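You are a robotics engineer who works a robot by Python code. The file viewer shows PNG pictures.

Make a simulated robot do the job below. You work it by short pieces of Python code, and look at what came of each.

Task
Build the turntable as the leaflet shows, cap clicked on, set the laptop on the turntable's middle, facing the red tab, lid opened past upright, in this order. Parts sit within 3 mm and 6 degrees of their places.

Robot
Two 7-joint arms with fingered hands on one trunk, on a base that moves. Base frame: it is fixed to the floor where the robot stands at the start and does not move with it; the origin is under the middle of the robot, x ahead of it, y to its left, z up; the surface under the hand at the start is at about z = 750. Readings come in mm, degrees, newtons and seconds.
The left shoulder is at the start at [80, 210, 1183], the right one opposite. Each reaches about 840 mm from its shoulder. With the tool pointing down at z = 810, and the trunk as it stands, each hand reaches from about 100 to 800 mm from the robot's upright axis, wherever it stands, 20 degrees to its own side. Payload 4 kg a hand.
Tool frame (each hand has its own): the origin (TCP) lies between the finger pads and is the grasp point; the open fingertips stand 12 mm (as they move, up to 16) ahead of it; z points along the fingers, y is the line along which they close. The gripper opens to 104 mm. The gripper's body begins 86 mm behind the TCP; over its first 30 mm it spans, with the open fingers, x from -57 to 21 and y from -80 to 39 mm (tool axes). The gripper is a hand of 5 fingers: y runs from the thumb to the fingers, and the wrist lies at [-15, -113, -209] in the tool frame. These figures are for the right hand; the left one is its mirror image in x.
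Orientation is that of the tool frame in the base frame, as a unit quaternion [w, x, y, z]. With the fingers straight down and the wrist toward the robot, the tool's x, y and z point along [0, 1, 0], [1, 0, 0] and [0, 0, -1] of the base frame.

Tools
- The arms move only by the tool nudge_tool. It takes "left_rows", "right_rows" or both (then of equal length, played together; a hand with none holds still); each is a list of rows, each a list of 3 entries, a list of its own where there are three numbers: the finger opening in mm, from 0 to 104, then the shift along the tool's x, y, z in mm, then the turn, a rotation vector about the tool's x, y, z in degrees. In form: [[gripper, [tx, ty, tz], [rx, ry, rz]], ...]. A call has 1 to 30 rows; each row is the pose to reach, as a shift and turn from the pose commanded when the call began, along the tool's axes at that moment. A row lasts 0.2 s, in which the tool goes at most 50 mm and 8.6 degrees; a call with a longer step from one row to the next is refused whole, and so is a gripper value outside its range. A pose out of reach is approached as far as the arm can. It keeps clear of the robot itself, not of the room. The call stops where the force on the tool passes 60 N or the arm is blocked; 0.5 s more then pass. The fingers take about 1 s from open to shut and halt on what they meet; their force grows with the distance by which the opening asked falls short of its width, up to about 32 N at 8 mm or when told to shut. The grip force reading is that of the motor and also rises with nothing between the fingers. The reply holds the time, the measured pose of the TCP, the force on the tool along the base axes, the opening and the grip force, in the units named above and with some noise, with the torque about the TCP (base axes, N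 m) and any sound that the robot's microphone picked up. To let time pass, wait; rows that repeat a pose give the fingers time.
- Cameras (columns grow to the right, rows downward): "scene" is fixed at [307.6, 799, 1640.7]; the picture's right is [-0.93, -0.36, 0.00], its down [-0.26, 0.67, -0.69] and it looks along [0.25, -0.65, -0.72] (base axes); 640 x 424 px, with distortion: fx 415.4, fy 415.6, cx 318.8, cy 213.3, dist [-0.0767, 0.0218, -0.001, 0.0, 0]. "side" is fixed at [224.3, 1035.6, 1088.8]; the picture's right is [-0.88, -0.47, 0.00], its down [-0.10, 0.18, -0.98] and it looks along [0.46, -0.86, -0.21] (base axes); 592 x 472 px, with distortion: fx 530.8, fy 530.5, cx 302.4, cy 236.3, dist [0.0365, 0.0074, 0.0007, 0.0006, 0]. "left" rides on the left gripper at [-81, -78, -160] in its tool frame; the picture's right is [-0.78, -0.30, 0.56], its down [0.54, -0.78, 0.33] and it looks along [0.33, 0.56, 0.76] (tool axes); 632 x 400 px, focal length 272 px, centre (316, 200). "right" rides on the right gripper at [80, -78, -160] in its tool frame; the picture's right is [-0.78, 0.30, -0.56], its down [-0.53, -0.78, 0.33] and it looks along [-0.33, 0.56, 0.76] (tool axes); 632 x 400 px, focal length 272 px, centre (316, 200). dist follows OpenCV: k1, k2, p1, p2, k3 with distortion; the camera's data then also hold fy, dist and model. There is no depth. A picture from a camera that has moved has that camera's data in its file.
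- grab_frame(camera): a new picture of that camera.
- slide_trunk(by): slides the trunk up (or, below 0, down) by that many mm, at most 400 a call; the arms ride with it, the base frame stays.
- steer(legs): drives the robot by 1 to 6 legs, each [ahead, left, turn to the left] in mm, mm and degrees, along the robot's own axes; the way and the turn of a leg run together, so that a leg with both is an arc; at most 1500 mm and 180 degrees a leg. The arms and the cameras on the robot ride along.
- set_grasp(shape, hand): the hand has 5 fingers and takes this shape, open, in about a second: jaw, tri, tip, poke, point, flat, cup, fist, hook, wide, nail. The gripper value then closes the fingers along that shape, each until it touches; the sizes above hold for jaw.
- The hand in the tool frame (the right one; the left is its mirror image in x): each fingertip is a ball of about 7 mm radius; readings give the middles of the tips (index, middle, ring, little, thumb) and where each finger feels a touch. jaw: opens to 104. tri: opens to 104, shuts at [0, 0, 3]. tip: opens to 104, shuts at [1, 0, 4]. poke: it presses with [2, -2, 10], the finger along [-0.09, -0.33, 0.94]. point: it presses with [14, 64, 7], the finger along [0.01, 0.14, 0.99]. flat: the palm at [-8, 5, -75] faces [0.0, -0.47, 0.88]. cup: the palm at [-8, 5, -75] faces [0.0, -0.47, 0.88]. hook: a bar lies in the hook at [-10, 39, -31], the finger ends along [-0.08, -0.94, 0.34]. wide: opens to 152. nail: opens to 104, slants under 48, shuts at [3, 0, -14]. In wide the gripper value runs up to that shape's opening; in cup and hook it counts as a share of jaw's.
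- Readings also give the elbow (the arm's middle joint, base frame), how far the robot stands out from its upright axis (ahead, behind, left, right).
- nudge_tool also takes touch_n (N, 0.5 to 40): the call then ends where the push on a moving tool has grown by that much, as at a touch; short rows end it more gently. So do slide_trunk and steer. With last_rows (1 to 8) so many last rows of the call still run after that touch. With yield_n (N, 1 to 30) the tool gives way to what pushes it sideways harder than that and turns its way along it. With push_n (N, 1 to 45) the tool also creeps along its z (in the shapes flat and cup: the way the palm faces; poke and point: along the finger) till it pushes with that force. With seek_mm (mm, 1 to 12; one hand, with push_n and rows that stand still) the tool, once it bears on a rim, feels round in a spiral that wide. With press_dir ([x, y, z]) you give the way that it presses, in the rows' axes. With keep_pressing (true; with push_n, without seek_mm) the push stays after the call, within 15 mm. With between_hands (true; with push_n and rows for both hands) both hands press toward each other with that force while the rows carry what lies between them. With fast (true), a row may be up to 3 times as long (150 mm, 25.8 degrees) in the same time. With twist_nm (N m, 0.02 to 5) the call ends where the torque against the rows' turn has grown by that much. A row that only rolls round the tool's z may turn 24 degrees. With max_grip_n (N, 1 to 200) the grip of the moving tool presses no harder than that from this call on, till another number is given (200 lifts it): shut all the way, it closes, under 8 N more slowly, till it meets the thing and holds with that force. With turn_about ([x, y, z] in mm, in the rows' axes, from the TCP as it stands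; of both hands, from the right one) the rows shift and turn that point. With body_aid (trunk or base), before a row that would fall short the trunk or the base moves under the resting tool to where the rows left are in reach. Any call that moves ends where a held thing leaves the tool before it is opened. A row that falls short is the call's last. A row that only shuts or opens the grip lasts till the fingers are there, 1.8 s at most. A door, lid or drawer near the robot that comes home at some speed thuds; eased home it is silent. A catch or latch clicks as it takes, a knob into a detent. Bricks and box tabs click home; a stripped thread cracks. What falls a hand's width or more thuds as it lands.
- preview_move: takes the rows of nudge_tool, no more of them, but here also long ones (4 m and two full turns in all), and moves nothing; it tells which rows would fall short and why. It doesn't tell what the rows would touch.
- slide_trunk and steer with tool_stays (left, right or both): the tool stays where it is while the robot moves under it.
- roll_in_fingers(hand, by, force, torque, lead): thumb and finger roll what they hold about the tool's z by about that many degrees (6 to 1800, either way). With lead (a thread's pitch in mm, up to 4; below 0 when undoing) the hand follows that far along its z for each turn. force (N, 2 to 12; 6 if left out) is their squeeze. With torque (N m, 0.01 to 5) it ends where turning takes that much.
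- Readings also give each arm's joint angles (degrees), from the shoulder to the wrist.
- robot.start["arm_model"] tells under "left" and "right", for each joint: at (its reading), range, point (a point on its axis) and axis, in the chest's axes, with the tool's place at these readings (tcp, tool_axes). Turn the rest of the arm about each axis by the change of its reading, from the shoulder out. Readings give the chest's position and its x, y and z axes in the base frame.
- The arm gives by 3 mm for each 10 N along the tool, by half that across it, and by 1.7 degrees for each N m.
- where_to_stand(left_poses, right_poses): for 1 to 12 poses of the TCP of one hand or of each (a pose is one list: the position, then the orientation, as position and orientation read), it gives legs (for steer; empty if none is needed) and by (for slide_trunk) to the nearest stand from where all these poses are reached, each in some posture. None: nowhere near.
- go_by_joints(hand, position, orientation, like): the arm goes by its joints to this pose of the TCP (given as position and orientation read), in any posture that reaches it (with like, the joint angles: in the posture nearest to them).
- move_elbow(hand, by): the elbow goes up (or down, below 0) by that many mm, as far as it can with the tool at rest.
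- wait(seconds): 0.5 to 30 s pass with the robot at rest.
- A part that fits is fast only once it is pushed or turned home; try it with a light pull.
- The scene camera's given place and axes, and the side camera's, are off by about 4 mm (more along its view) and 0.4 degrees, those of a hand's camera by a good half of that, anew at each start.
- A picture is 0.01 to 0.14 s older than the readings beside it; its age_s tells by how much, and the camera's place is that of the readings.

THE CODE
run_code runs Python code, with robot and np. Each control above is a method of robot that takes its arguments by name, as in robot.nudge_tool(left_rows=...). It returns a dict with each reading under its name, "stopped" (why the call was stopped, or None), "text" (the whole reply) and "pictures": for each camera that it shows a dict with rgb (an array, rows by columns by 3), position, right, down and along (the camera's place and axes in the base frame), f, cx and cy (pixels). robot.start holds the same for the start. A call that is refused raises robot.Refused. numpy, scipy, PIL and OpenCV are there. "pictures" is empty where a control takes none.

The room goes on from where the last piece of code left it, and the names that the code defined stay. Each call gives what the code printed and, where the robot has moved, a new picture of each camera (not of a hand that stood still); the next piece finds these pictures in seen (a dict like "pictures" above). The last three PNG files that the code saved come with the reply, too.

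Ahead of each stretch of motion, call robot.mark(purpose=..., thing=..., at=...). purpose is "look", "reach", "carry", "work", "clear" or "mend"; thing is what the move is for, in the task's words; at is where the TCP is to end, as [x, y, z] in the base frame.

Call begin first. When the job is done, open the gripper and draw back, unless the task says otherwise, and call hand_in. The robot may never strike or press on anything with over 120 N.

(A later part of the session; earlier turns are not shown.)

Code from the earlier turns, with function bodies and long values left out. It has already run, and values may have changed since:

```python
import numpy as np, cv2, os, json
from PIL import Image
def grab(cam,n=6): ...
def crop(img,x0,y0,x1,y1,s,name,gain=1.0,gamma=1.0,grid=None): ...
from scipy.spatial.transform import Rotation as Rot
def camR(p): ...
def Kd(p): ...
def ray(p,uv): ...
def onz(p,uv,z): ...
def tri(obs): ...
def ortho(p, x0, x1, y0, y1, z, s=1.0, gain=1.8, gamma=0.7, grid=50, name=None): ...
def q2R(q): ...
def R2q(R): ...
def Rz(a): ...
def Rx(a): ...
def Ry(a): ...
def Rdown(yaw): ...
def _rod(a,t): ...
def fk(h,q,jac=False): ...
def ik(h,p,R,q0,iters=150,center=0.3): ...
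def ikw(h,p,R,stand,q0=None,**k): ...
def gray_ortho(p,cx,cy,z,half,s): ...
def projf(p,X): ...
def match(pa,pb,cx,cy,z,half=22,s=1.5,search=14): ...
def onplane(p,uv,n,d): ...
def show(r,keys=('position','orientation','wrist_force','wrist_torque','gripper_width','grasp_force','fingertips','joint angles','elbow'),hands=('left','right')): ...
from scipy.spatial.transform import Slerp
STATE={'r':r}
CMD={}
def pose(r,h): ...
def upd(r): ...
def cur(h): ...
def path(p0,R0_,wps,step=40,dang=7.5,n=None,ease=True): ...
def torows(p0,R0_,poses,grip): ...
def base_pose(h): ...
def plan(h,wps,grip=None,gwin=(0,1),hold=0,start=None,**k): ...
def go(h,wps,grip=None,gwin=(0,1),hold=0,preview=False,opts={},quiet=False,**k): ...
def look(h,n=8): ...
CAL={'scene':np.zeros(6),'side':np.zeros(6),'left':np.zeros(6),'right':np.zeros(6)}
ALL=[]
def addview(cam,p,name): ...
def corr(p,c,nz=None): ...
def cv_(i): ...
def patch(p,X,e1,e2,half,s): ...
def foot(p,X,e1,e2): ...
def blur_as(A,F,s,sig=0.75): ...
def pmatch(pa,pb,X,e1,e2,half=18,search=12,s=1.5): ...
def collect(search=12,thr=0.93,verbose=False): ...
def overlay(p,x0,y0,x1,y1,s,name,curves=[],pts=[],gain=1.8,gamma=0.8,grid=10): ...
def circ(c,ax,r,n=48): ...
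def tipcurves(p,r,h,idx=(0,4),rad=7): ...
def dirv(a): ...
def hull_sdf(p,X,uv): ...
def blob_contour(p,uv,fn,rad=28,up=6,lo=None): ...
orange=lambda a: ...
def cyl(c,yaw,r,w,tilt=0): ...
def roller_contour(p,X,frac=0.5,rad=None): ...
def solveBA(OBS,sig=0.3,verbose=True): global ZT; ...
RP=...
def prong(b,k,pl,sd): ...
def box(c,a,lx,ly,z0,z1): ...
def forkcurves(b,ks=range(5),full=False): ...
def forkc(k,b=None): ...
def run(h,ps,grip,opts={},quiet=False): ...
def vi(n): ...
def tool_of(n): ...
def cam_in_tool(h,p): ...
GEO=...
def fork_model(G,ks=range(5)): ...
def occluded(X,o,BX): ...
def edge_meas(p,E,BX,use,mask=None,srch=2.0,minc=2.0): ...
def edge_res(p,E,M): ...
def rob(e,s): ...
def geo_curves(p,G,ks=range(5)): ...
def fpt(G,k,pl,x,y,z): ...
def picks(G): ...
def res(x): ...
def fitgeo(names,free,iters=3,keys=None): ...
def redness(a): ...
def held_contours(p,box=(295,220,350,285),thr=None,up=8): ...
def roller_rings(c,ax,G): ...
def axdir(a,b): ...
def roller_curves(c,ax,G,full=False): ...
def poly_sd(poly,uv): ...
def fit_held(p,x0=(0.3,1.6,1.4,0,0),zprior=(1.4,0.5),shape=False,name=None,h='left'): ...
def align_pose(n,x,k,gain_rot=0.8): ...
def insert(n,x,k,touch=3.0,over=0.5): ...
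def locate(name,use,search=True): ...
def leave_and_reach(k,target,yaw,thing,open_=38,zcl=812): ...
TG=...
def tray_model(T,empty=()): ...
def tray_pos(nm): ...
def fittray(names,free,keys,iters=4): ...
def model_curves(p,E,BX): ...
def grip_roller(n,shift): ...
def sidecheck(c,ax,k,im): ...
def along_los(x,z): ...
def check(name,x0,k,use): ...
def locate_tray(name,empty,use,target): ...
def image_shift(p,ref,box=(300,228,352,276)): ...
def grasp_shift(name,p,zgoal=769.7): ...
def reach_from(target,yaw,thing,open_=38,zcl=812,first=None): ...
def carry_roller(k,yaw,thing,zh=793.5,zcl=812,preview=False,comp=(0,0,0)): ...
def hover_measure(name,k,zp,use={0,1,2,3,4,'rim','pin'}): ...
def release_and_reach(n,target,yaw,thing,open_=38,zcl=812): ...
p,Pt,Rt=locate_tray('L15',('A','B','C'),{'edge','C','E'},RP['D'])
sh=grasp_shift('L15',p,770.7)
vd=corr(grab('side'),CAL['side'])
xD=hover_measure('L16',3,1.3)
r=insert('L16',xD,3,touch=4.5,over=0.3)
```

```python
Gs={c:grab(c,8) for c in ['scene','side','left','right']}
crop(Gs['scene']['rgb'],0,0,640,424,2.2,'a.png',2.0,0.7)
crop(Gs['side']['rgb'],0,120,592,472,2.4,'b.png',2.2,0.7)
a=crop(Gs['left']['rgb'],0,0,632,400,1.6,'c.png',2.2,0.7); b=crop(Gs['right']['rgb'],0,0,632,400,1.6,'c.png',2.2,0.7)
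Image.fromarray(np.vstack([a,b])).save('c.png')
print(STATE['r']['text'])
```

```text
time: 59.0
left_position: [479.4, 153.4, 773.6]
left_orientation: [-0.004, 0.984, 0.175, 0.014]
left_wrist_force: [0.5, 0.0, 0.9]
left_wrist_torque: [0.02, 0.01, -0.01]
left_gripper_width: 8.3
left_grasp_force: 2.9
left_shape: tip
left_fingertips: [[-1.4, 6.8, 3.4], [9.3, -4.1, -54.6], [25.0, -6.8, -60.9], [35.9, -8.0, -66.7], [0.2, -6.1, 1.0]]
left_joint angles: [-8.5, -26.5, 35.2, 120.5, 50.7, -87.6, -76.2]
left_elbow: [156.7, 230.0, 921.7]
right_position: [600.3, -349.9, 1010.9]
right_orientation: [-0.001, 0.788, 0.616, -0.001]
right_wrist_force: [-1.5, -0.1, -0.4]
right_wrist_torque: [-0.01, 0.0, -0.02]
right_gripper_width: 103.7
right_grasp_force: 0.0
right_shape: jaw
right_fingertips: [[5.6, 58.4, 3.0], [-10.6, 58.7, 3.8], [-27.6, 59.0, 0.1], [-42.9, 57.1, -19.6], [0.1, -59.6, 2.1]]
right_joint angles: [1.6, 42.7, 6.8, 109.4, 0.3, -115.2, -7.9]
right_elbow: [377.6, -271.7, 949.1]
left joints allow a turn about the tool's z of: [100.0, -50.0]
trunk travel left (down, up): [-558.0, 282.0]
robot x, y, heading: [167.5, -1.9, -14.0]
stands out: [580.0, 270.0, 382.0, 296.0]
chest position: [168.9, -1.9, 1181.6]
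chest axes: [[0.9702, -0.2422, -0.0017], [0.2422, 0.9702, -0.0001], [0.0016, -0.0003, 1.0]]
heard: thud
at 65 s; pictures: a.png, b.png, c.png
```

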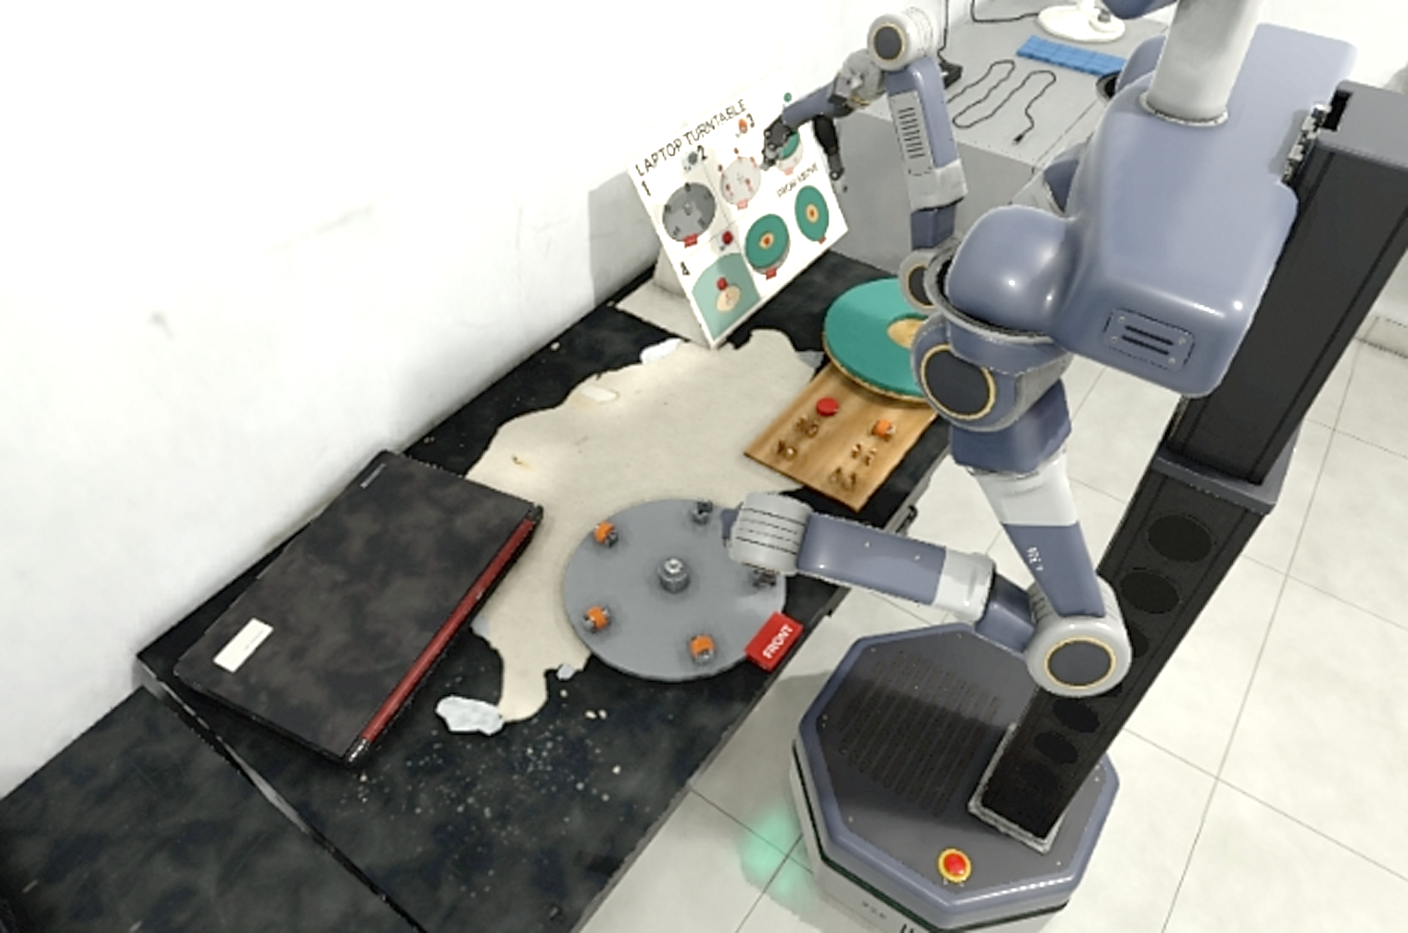

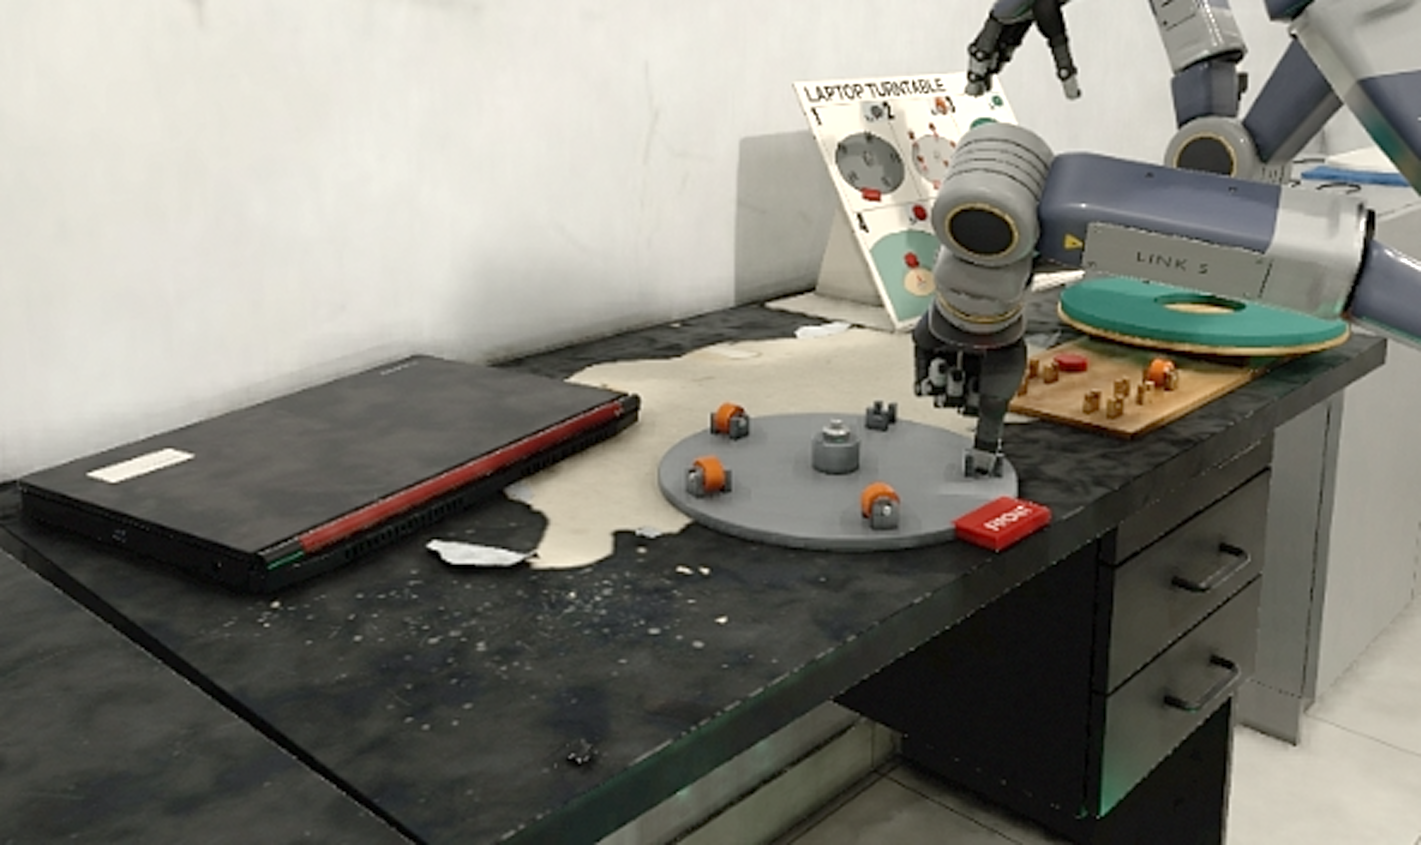

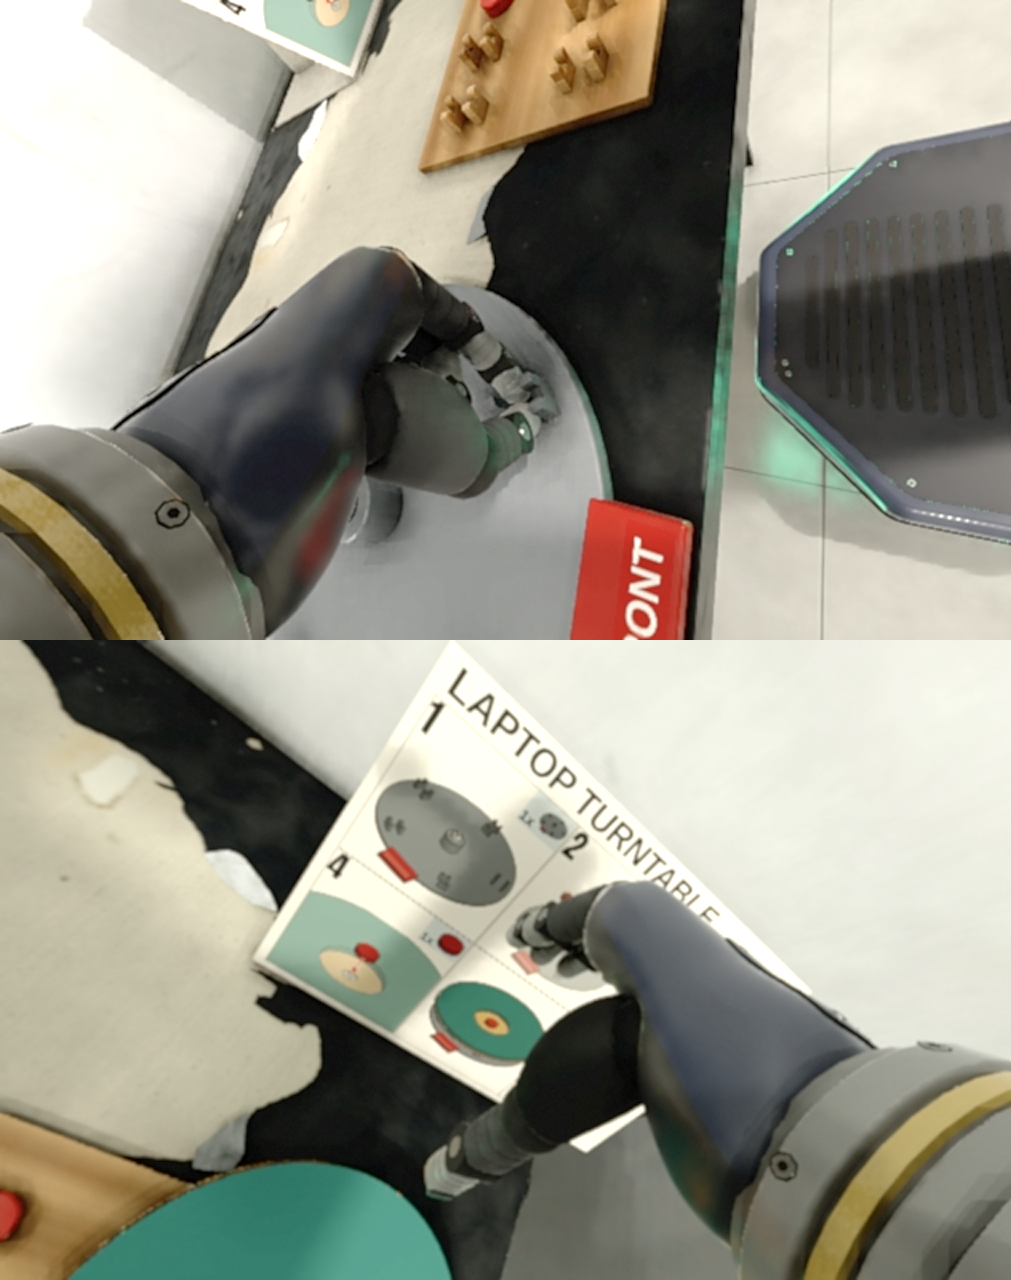

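```python
def orange_blobs(p,name=''):
    a=p['rgb'].astype(np.float32); a=cv2.GaussianBlur(a,(0,0),0.7)
    m=((a[...,0]>1.5*a[...,1])&(a[...,1]>1.25*a[...,2])&(a[...,0]-a[...,2]>14)).astype(np.uint8)
    n,lab,stt,cen=cv2.connectedComponentsWithStats(m)
    print(name,[(tuple(cen[i].round().astype(int).tolist()),int(stt[i,4])) for i in range(1,n) if stt[i,4]>=2])
for c in Gs: orange_blobs(Gs[c],c)
print(list(seen.keys()))
for c in seen: orange_blobs(seen[c],'seen '+c)
orange_blobs(ALL[vi('L17')]['p'],'L17')
t1=robot.grab_frame(camera='scene')
ims=[]
for c in ['scene','side','left']:
    d=np.abs(Gs[c]['rgb']-seen[c]['rgb']*(Gs[c]['rgb'].mean()/seen[c]['rgb'].mean())); d=cv2.GaussianBlur(d.max(2).astype(np.float32),(0,0),1); print(c,d.max(),np.unravel_index(d.argmax(),d.shape))
d=np.abs(Gs['left']['rgb']-ALL[vi('L17')]['p']['rgb']).max(2); Image.fromarray(np.clip(d*20,0,255).astype(np.uint8)).save('a.png')
crop(Gs['side']['rgb'],200,330,592,472,3.5,'b.png',3.5,0.7)
crop(Gs['scene']['rgb'],260,130,640,424,3.2,'c.png',1.6,0.8,20)
```

```text
scene [((337, 56), 4), ((369, 96), 2), ((330, 108), 5), ((313, 109), 6), ((348, 109), 6), ((350, 123), 12), ((328, 129), 12), ((379, 168), 10), ((387, 175), 39), ((372, 188), 212), ((406, 182), 94), ((400, 195), 83), ((357, 205), 69), ((389, 205), 14), ((364, 210), 17), ((393, 209), 13), ((385, 220), 75), ((406, 213), 3), ((358, 216), 3), ((366, 220), 4), ((399, 221), 3), ((380, 226), 18), ((241, 239), 3), ((274, 242), 48), ((236, 244), 3), ((234, 248), 4), ((225, 260), 3), ((221, 266), 5), ((271, 281), 59), ((352, 291), 260), ((208, 284), 2), ((318, 293), 62), ((196, 300), 2), ((176, 327), 5), ((434, 392), 96)]
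side [((391, 163), 8), ((363, 201), 27), ((383, 208), 15), ((380, 228), 24), ((456, 259), 2), ((460, 260), 2), ((464, 261), 2), ((468, 262), 2), ((472, 263), 2), ((480, 264), 5), ((488, 265), 2), ((440, 274), 236), ((494, 266), 4), ((504, 267), 4), ((539, 267), 7), ((482, 278), 226), ((521, 276), 3), ((465, 286), 102), ((455, 288), 59), ((255, 290), 12), ((302, 293), 88), ((435, 293), 69), ((235, 299), 69), ((480, 297), 25), ((465, 299), 18), ((218, 306), 10), ((171, 328), 390), ((296, 317), 124), ((365, 326), 114), ((426, 328), 5), ((417, 338), 408)]
left [((205, 0), 5), ((305, 24), 793), ((361, 5), 148), ((378, 4), 102), ((393, 2), 2), ((416, 4), 2), ((373, 54), 1516), ((327, 24), 9), ((323, 34), 46), ((354, 46), 300), ((292, 71), 440), ((311, 73), 144), ((287, 99), 35), ((267, 105), 18), ((394, 356), 4488), ((195, 336), 142), ((42, 357), 94), ((62, 382), 14), ((400, 386), 75), ((68, 391), 4), ((427, 398), 4)]
right [((248, 140), 201), ((353, 160), 10), ((281, 190), 81), ((229, 195), 134), ((221, 206), 3), ((307, 239), 49), ((278, 251), 76), ((10, 361), 820), ((97, 348), 142), ((49, 382), 292)]
['scene', 'right', 'left', 'side']
seen scene [((337, 56), 3), ((369, 96), 2), ((330, 107), 3), ((313, 109), 8), ((348, 109), 6), ((350, 123), 11), ((328, 129), 13), ((379, 168), 11), ((400, 180), 140), ((372, 188), 213), ((400, 195), 84), ((356, 205), 65), ((372, 202), 2), ((389, 205), 14), ((412, 206), 2), ((366, 208), 2), ((394, 209), 12), ((361, 212), 3), ((364, 210), 3), ((406, 212), 4), ((385, 219), 66), ((358, 216), 3), ((367, 220), 3), ((381, 227), 20), ((241, 238), 5), ((274, 242), 48), ((235, 244), 23), ((230, 254), 2), ((227, 254), 3), ((226, 258), 9), ((221, 264), 18), ((271, 281), 58), ((351, 291), 229), ((208, 284), 5), ((318, 293), 65), ((197, 298), 2), ((193, 303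), 5), ((186, 312), 2), ((176, 327), 7), ((434, 392), 91)]
seen right [((248, 140), 209), ((353, 160), 11), ((281, 190), 90), ((229, 196), 132), ((221, 206), 3), ((307, 239), 49), ((278, 251), 78), ((10, 361), 836), ((96, 349), 154), ((551, 352), 4), ((49, 382), 333), ((36, 386), 2)]
seen left [((204, 0), 4), ((305, 24), 792), ((361, 5), 147), ((378, 4), 105), ((392, 2), 4), ((416, 3), 3), ((332, 6), 2), ((370, 53), 1841), ((390, 15), 2), ((326, 24), 14), ((326, 30), 5), ((322, 36), 9), ((293, 71), 470), ((318, 54), 2), ((312, 71), 118), ((309, 83), 18), ((308, 87), 2), ((287, 99), 42), ((267, 105), 18), ((394, 356), 4539), ((206, 320), 7), ((196, 337), 192), ((24, 337), 14), ((40, 353), 37), ((190, 352), 4), ((195, 352), 10), ((49, 366), 22), ((58, 376), 4), ((62, 382), 2), ((400, 386), 72), ((65, 386), 4), ((68, 391), 4), ((400, 399), 4)]
seen side [((391, 163), 8), ((362, 200), 26), ((383, 208), 14), ((380, 228), 23), ((456, 259), 3), ((460, 260), 2), ((464, 261), 2), ((468, 262), 2), ((472, 263), 2), ((480, 264), 4), ((488, 265), 2), ((440, 274), 235), ((495, 266), 3), ((504, 267), 4), ((540, 267), 5), ((482, 278), 231), ((521, 276), 3), ((465, 286), 103), ((455, 288), 58), ((248, 294), 47), ((302, 293), 87), ((435, 293), 68), ((481, 296), 26), ((462, 298), 12), ((230, 300), 3), ((470, 300), 5), ((171, 328), 414), ((296, 317), 124), ((365, 326), 115), ((425, 338), 208), ((409, 336), 199)]
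L17 [((205, 0), 6), ((302, 45), 1432), ((361, 5), 147), ((378, 4), 104), ((393, 1), 4), ((370, 53), 1824), ((388, 14), 2), ((328, 23), 4), ((323, 33), 56), ((288, 90), 2), ((287, 99), 35), ((267, 105), 18), ((395, 356), 4565), ((204, 320), 2), ((202, 324), 16), ((198, 327), 3), ((22, 336), 8), ((194, 339), 87), ((45, 360), 71), ((61, 380), 7), ((400, 386), 70), ((66, 388), 11)]
scene 10.771728 (np.int64(78), np.int64(584))
side 11.836792 (np.int64(113), np.int64(495))
left 21.183634 (np.int64(269), np.int64(325))
at 65 s; pictures: a.png, b.png, c.png
```

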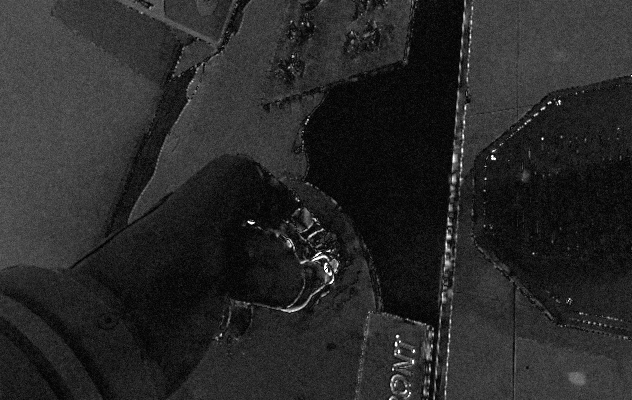

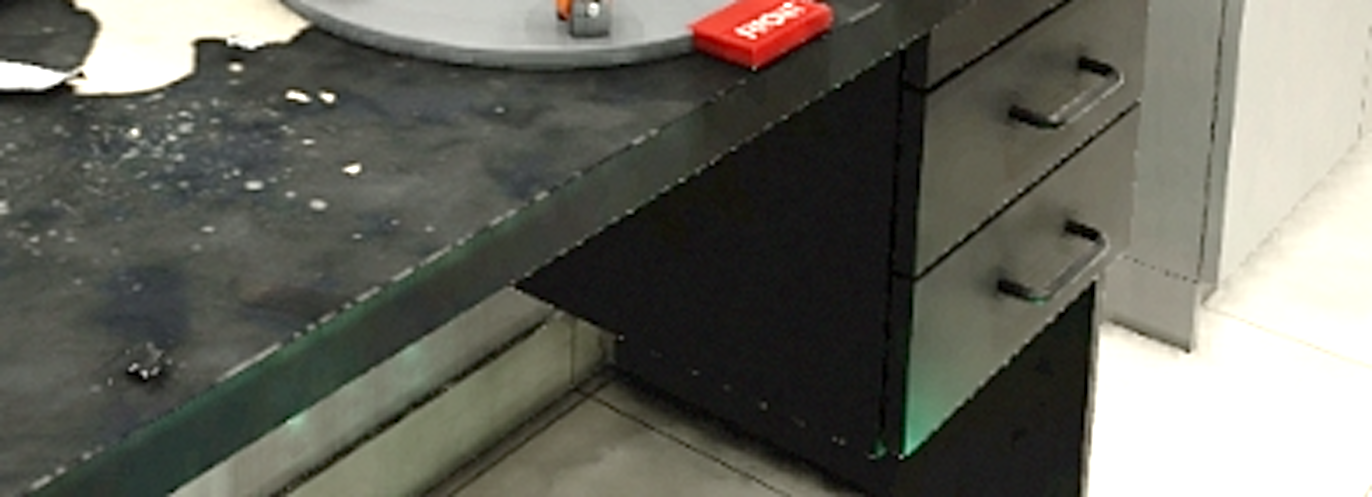

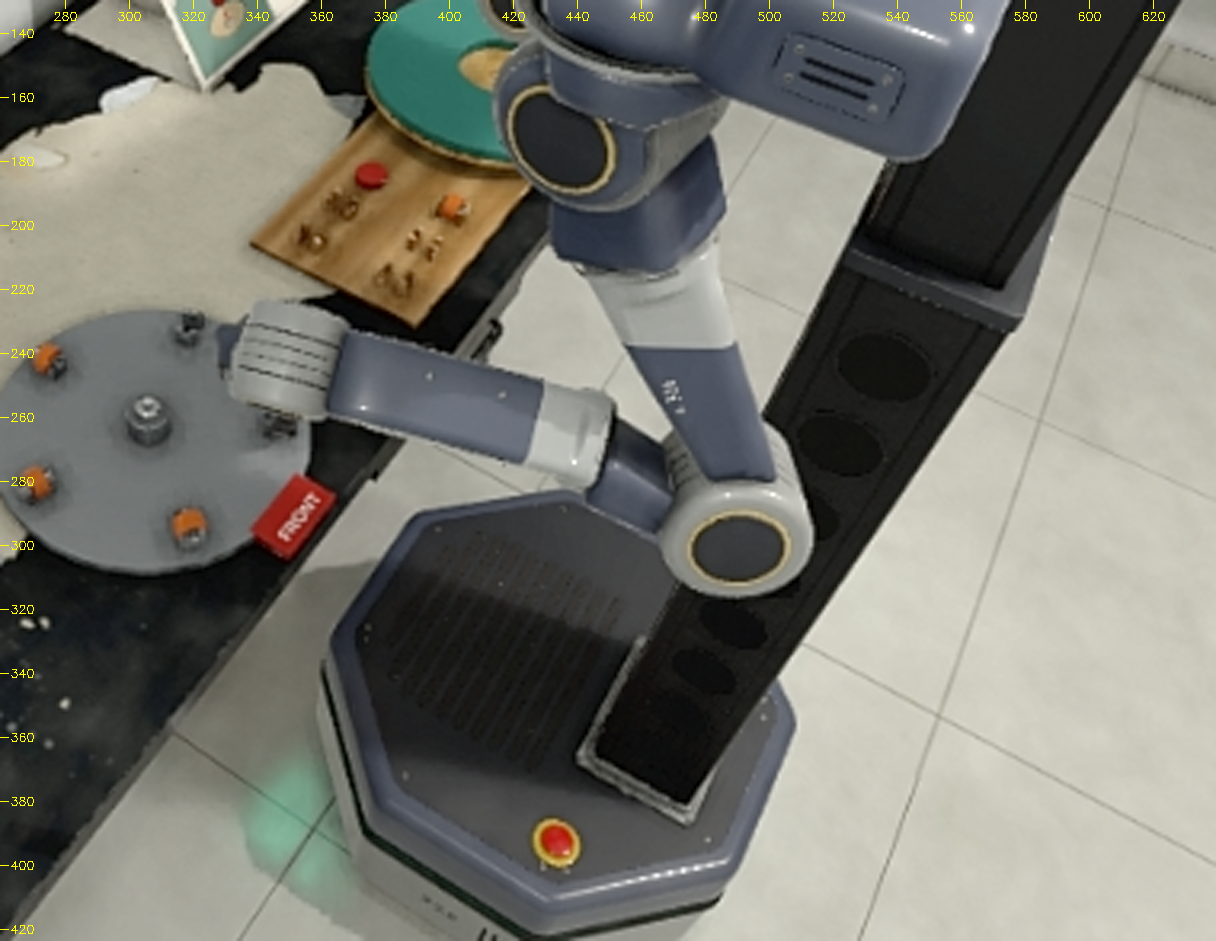

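```python
A=ALL[vi('L17')]['p']['rgb']; Bq=Gs['left']['rgb']
k=(A[:, 480:].reshape(-1,3).mean(0)/Bq[:,480:].reshape(-1,3).mean(0))
d=cv2.GaussianBlur((A-Bq*k).astype(np.float32),(0,0),1.0)
im=np.clip(128+d*25,0,255).astype(np.uint8); Image.fromarray(cv2.resize(im,None,fx=2,fy=2)).save('a.png')
p=cv_('L17')
for uv in [(577,378),(560,53),(527,175)]: print(uv,d[uv[1],uv[0]],onz(p,[uv],12),onz(p,[uv],250))
```

```text
(577, 378) [-2.09 -2.25 -2.19] [[315.34 328.63  12.  ]] [[330.   294.15 250.  ]]
(560, 53) [-0.58 -0.09 -0.1 ] [[  96.53 -534.28   12.  ]] [[ 168.08 -344.4   250.  ]]
(527, 175) [-2.13 -2.21 -2.18] [[ 274.81 -170.11   12.  ]] [[300.   -74.91 250.  ]]
at 65 s; pictures: a.png
```

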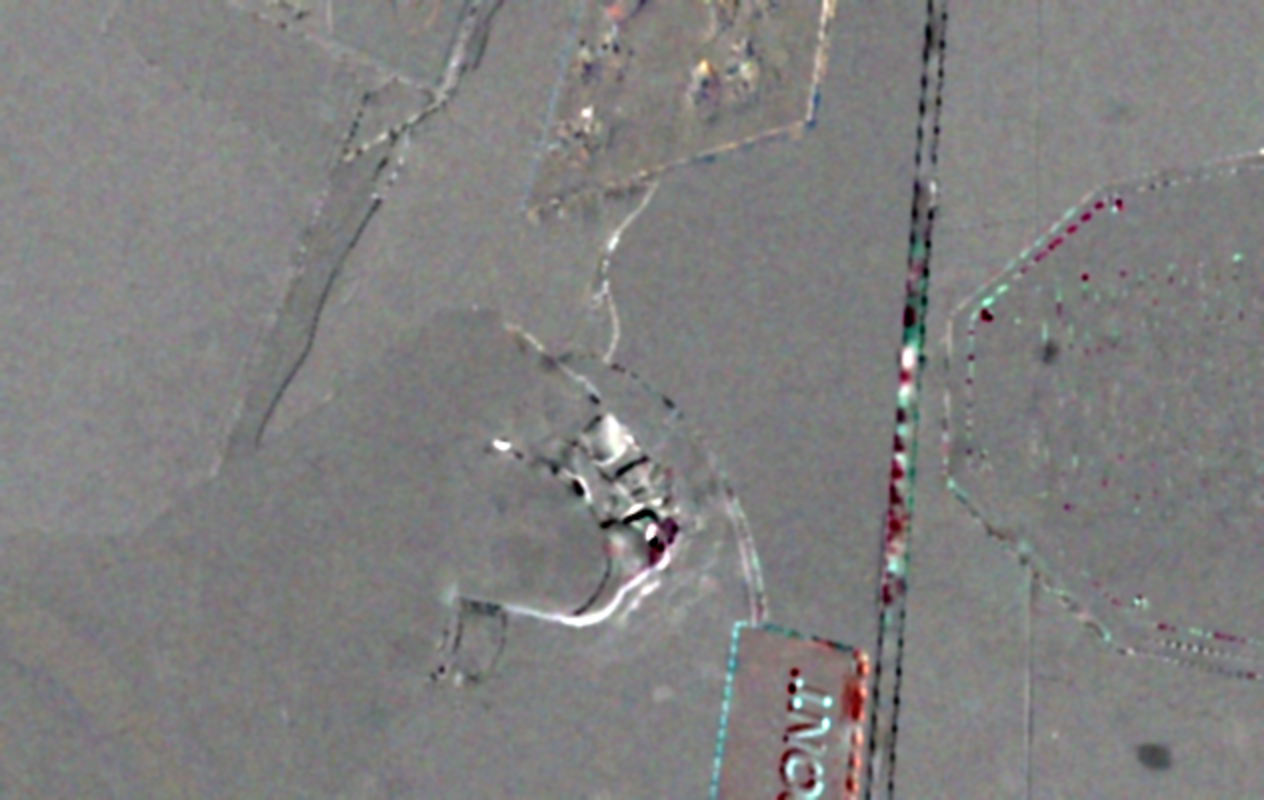

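```python
p0,R0_=base_pose('left'); target=RP['E']+[-0.8,0,2.5]; Rn=Rdown(-105.0); sl=Slerp([0,1],Rot.from_matrix([R0_,Rn]))
robot.mark(purpose='reach',thing='fifth roller',at=[float(a) for a in target])
d=target-p0; d[2]=0; d/=np.linalg.norm(d)
ps=[(p0+[0,0,6],R0_),(p0+[0,0,20],R0_)]
ps+=path(ps[-1][0],R0_,[(np.r_[(p0+d*25)[:2],816],sl(0.10).as_matrix()),(np.r_[(target-d*14)[:2],815],sl(0.97).as_matrix()),(target+[0,0,22],Rn)],step=38,dang=8.2,ease=False)
ps+=[(target+[0,0,8],Rn),(target,Rn)]
r=run('left',ps,[14,20,30]+[38]*(len(ps)-3))
assert not r['stopped']
p,Pt,Rt=locate_tray('L18',('A','B','C','D'),{'edge','C','D','A'},RP['E']); sh=grasp_shift('L18',p,769.3)
Gs={c:grab(c,6) for c in ['scene','side']}
crop(Gs['scene']['rgb'],0,0,640,424,2.2,'b.png',2.0,0.7)
crop(p['rgb'],0,0,632,400,2.2,'c.png',2.0,0.7)
```

```text
t 68.6 stopped None base [167.5, -1.9, -14.0] chest [170.9, -3.2, 1182.2]
  left {'position': [406.5, -146.3, 774.0], 'orientation': [0.001, 0.992, -0.125, 0.0], 'wrist_force': [-0.5, 0.2, -0.5], 'wrist_torque': [-0.04, 0.01, -0.01], 'gripper_width': 36.2, 'grasp_force': 0.1, 'fingertips': [[-0.3, 26.3, 3.9], [8.8, -4.3, -47.6], [25.1, -7.3, -55.6], [37.4, -8.7, -60.9], [-0.1, -26.6, 2.2]], 'joint angles': [-37.3, 1.1, -4.5, 104.7, 27.4, -80.5, -47.2], 'elbow': [290.6, 195.1, 879.7]}
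  ["left joints allow a turn about the tool's z of: [110.0, -120.0]"]
  rows 13 err [ 2.6 -2.8  3.5] [-0.11  0.01  0.64]
L18 28 mad 0.19 [ 1.39 -0.84 -1.45 -0.01  0.    0.02] [0.19 0.11 0.38] [ 408.37 -147.46  770.14]
  tool [ 408.37 -147.46  770.14] reading [ 406.5 -146.3  774. ] cam [ 406.98 -146.62  771.6 ] cmd [ 403.9 -143.5  770.5]
  image shift [4.75 1.25] 0.86 tool shift [-2.79 -2.31  0.84]
at 69 s; pictures: scene, left, side, a.png, b.png, c.png
```

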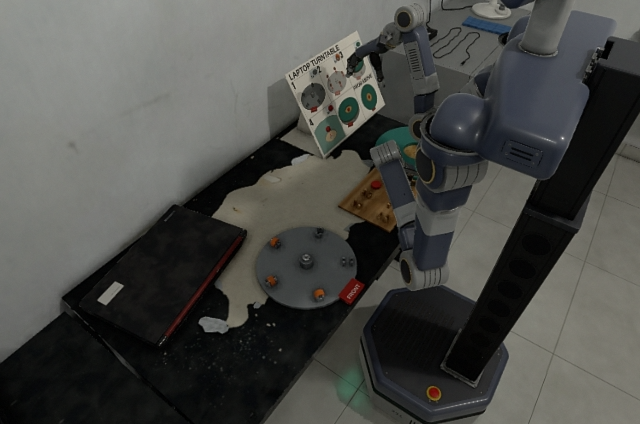

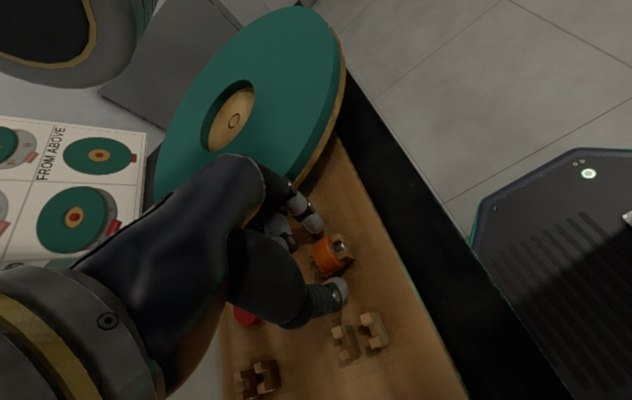

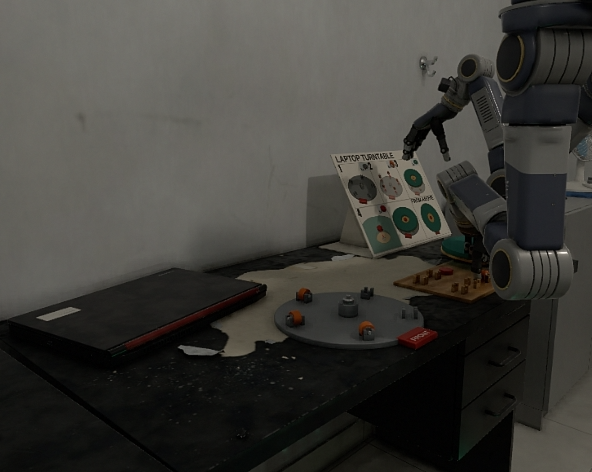

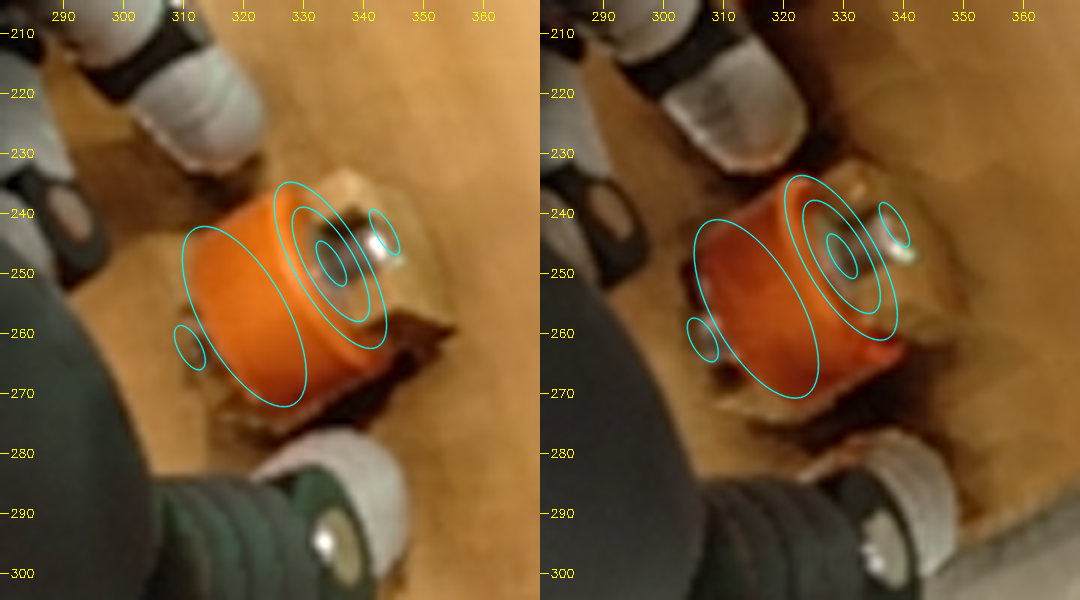

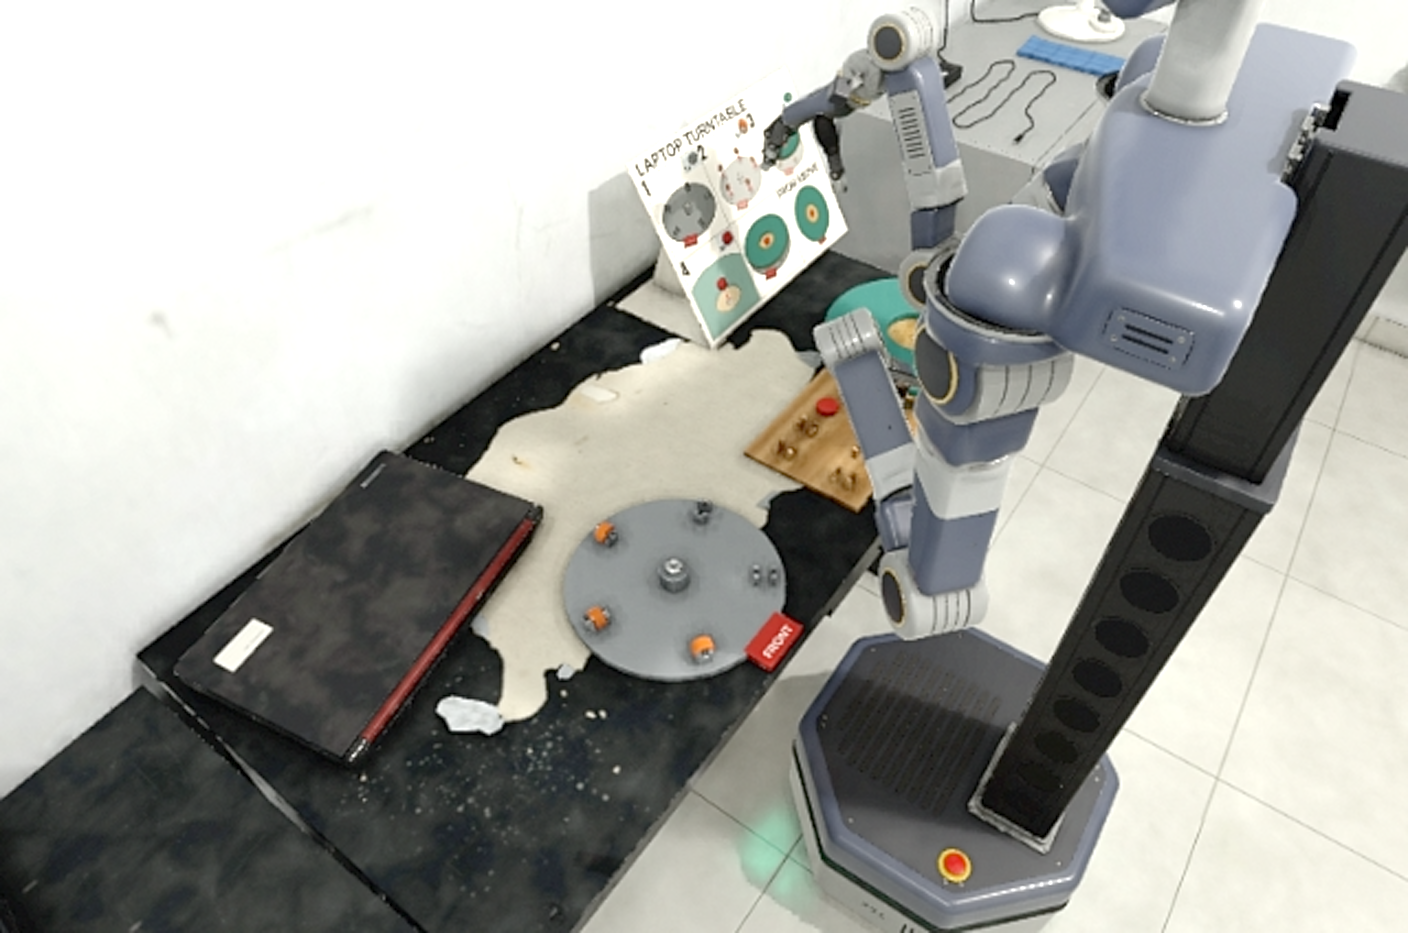

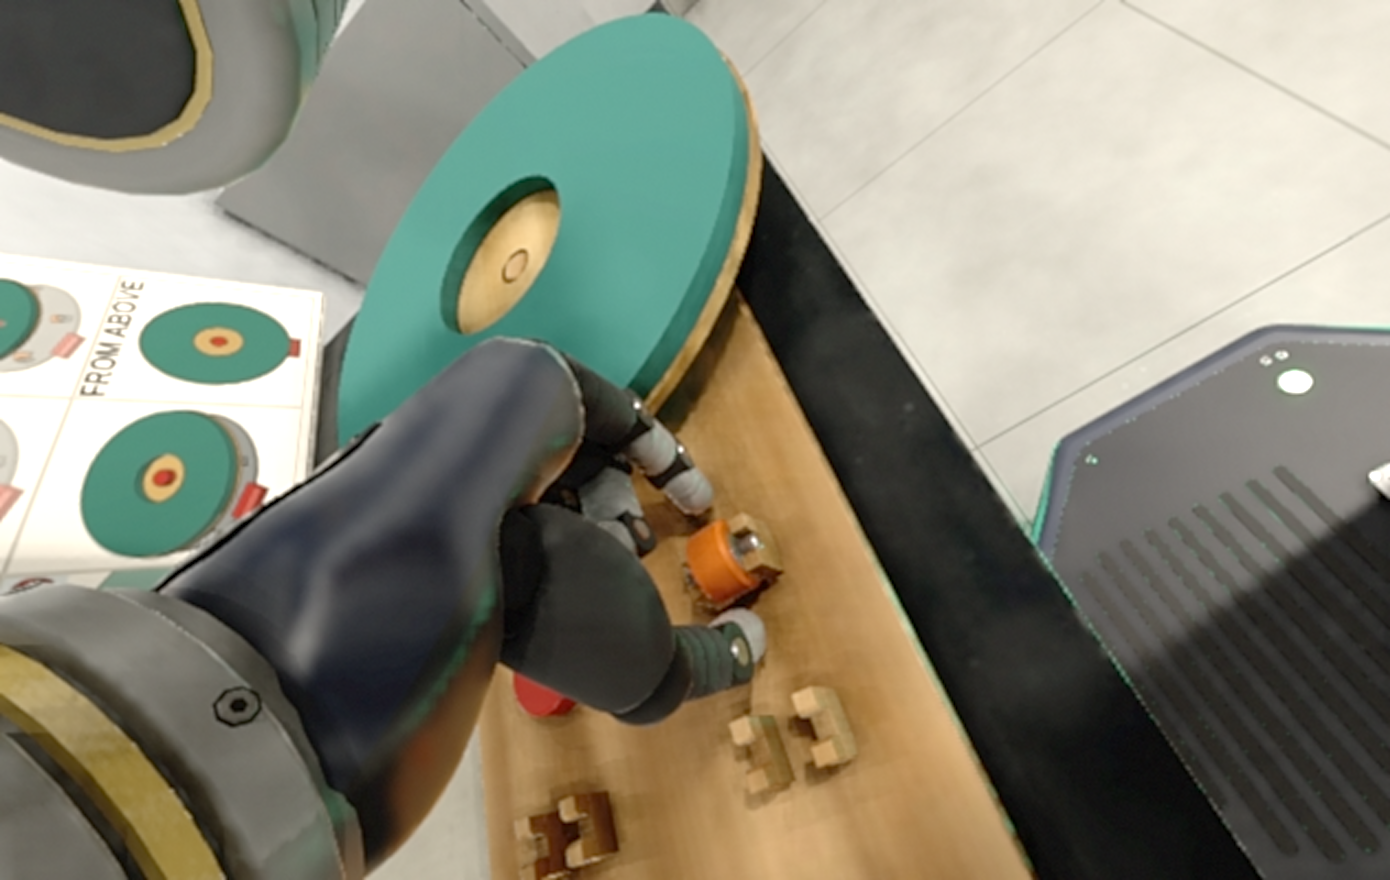

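```python
Pt,Rt=tool_of('L18'); CMD['left']=(Pt,Rt); pn=Pt+Rt@np.array([-2.55,-2.1,1.3]); Rn=Rdown(-105)
r=run('left',[(pn,Rn)],33)
p,Pt,Rt=locate_tray('L19',('A','B','C','D'),{'edge','C','D','A'},RP['E']); sh=grasp_shift('L19',p,769.3)
v=cv_('L19'); overlay(v,220,200,480,400,4.5,'b.png',model_curves(v,*tray_model(TG,('A','B','C','D'))),gain=2.2,grid=20)
```

```text
t 69.2 stopped None base [167.5, -1.9, -14.0] chest [170.9, -3.1, 1182.2]
  left {'position': [405.1, -143.8, 770.5], 'orientation': [0.001, 0.991, -0.131, 0.001], 'wrist_force': [-0.3, 0.4, -0.8], 'wrist_torque': [0.01, 0.02, -0.01], 'gripper_width': 31.7, 'grasp_force': 0.0, 'fingertips': [[0.0, 20.1, 3.7], [8.5, -4.1, -48.2], [25.3, -6.8, -55.7], [36.2, -7.8, -62.1], [-0.5, -22.0, 2.0]], 'joint angles': [-37.1, 0.6, -4.4, 105.0, 27.7, -80.5, -48.0], 'elbow': [289.4, 196.7, 881.6]}
  ["left joints allow a turn about the tool's z of: [110.0, -120.0]"]
  rows 1 err [-1.3  1.   1.7] [-0.13 -0.1  -0.06]
L19 29 mad 0.17 [ 1.88  0.14 -1.69 -0.01  0.01 -0.  ] [0.25 0.16 0.53] [ 406.2  -144.13  770.05]
  tool [ 406.2  -144.13  770.05] reading [ 405.1 -143.8  770.5] cam [ 404.32 -144.27  771.74] cmd [ 406.43 -144.79  768.84]
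  image shift [ 0.  -0.5] 0.82 tool shift [0.25 0.7  0.75]
at 69 s; pictures: scene, left, side, a.png, b.png
```

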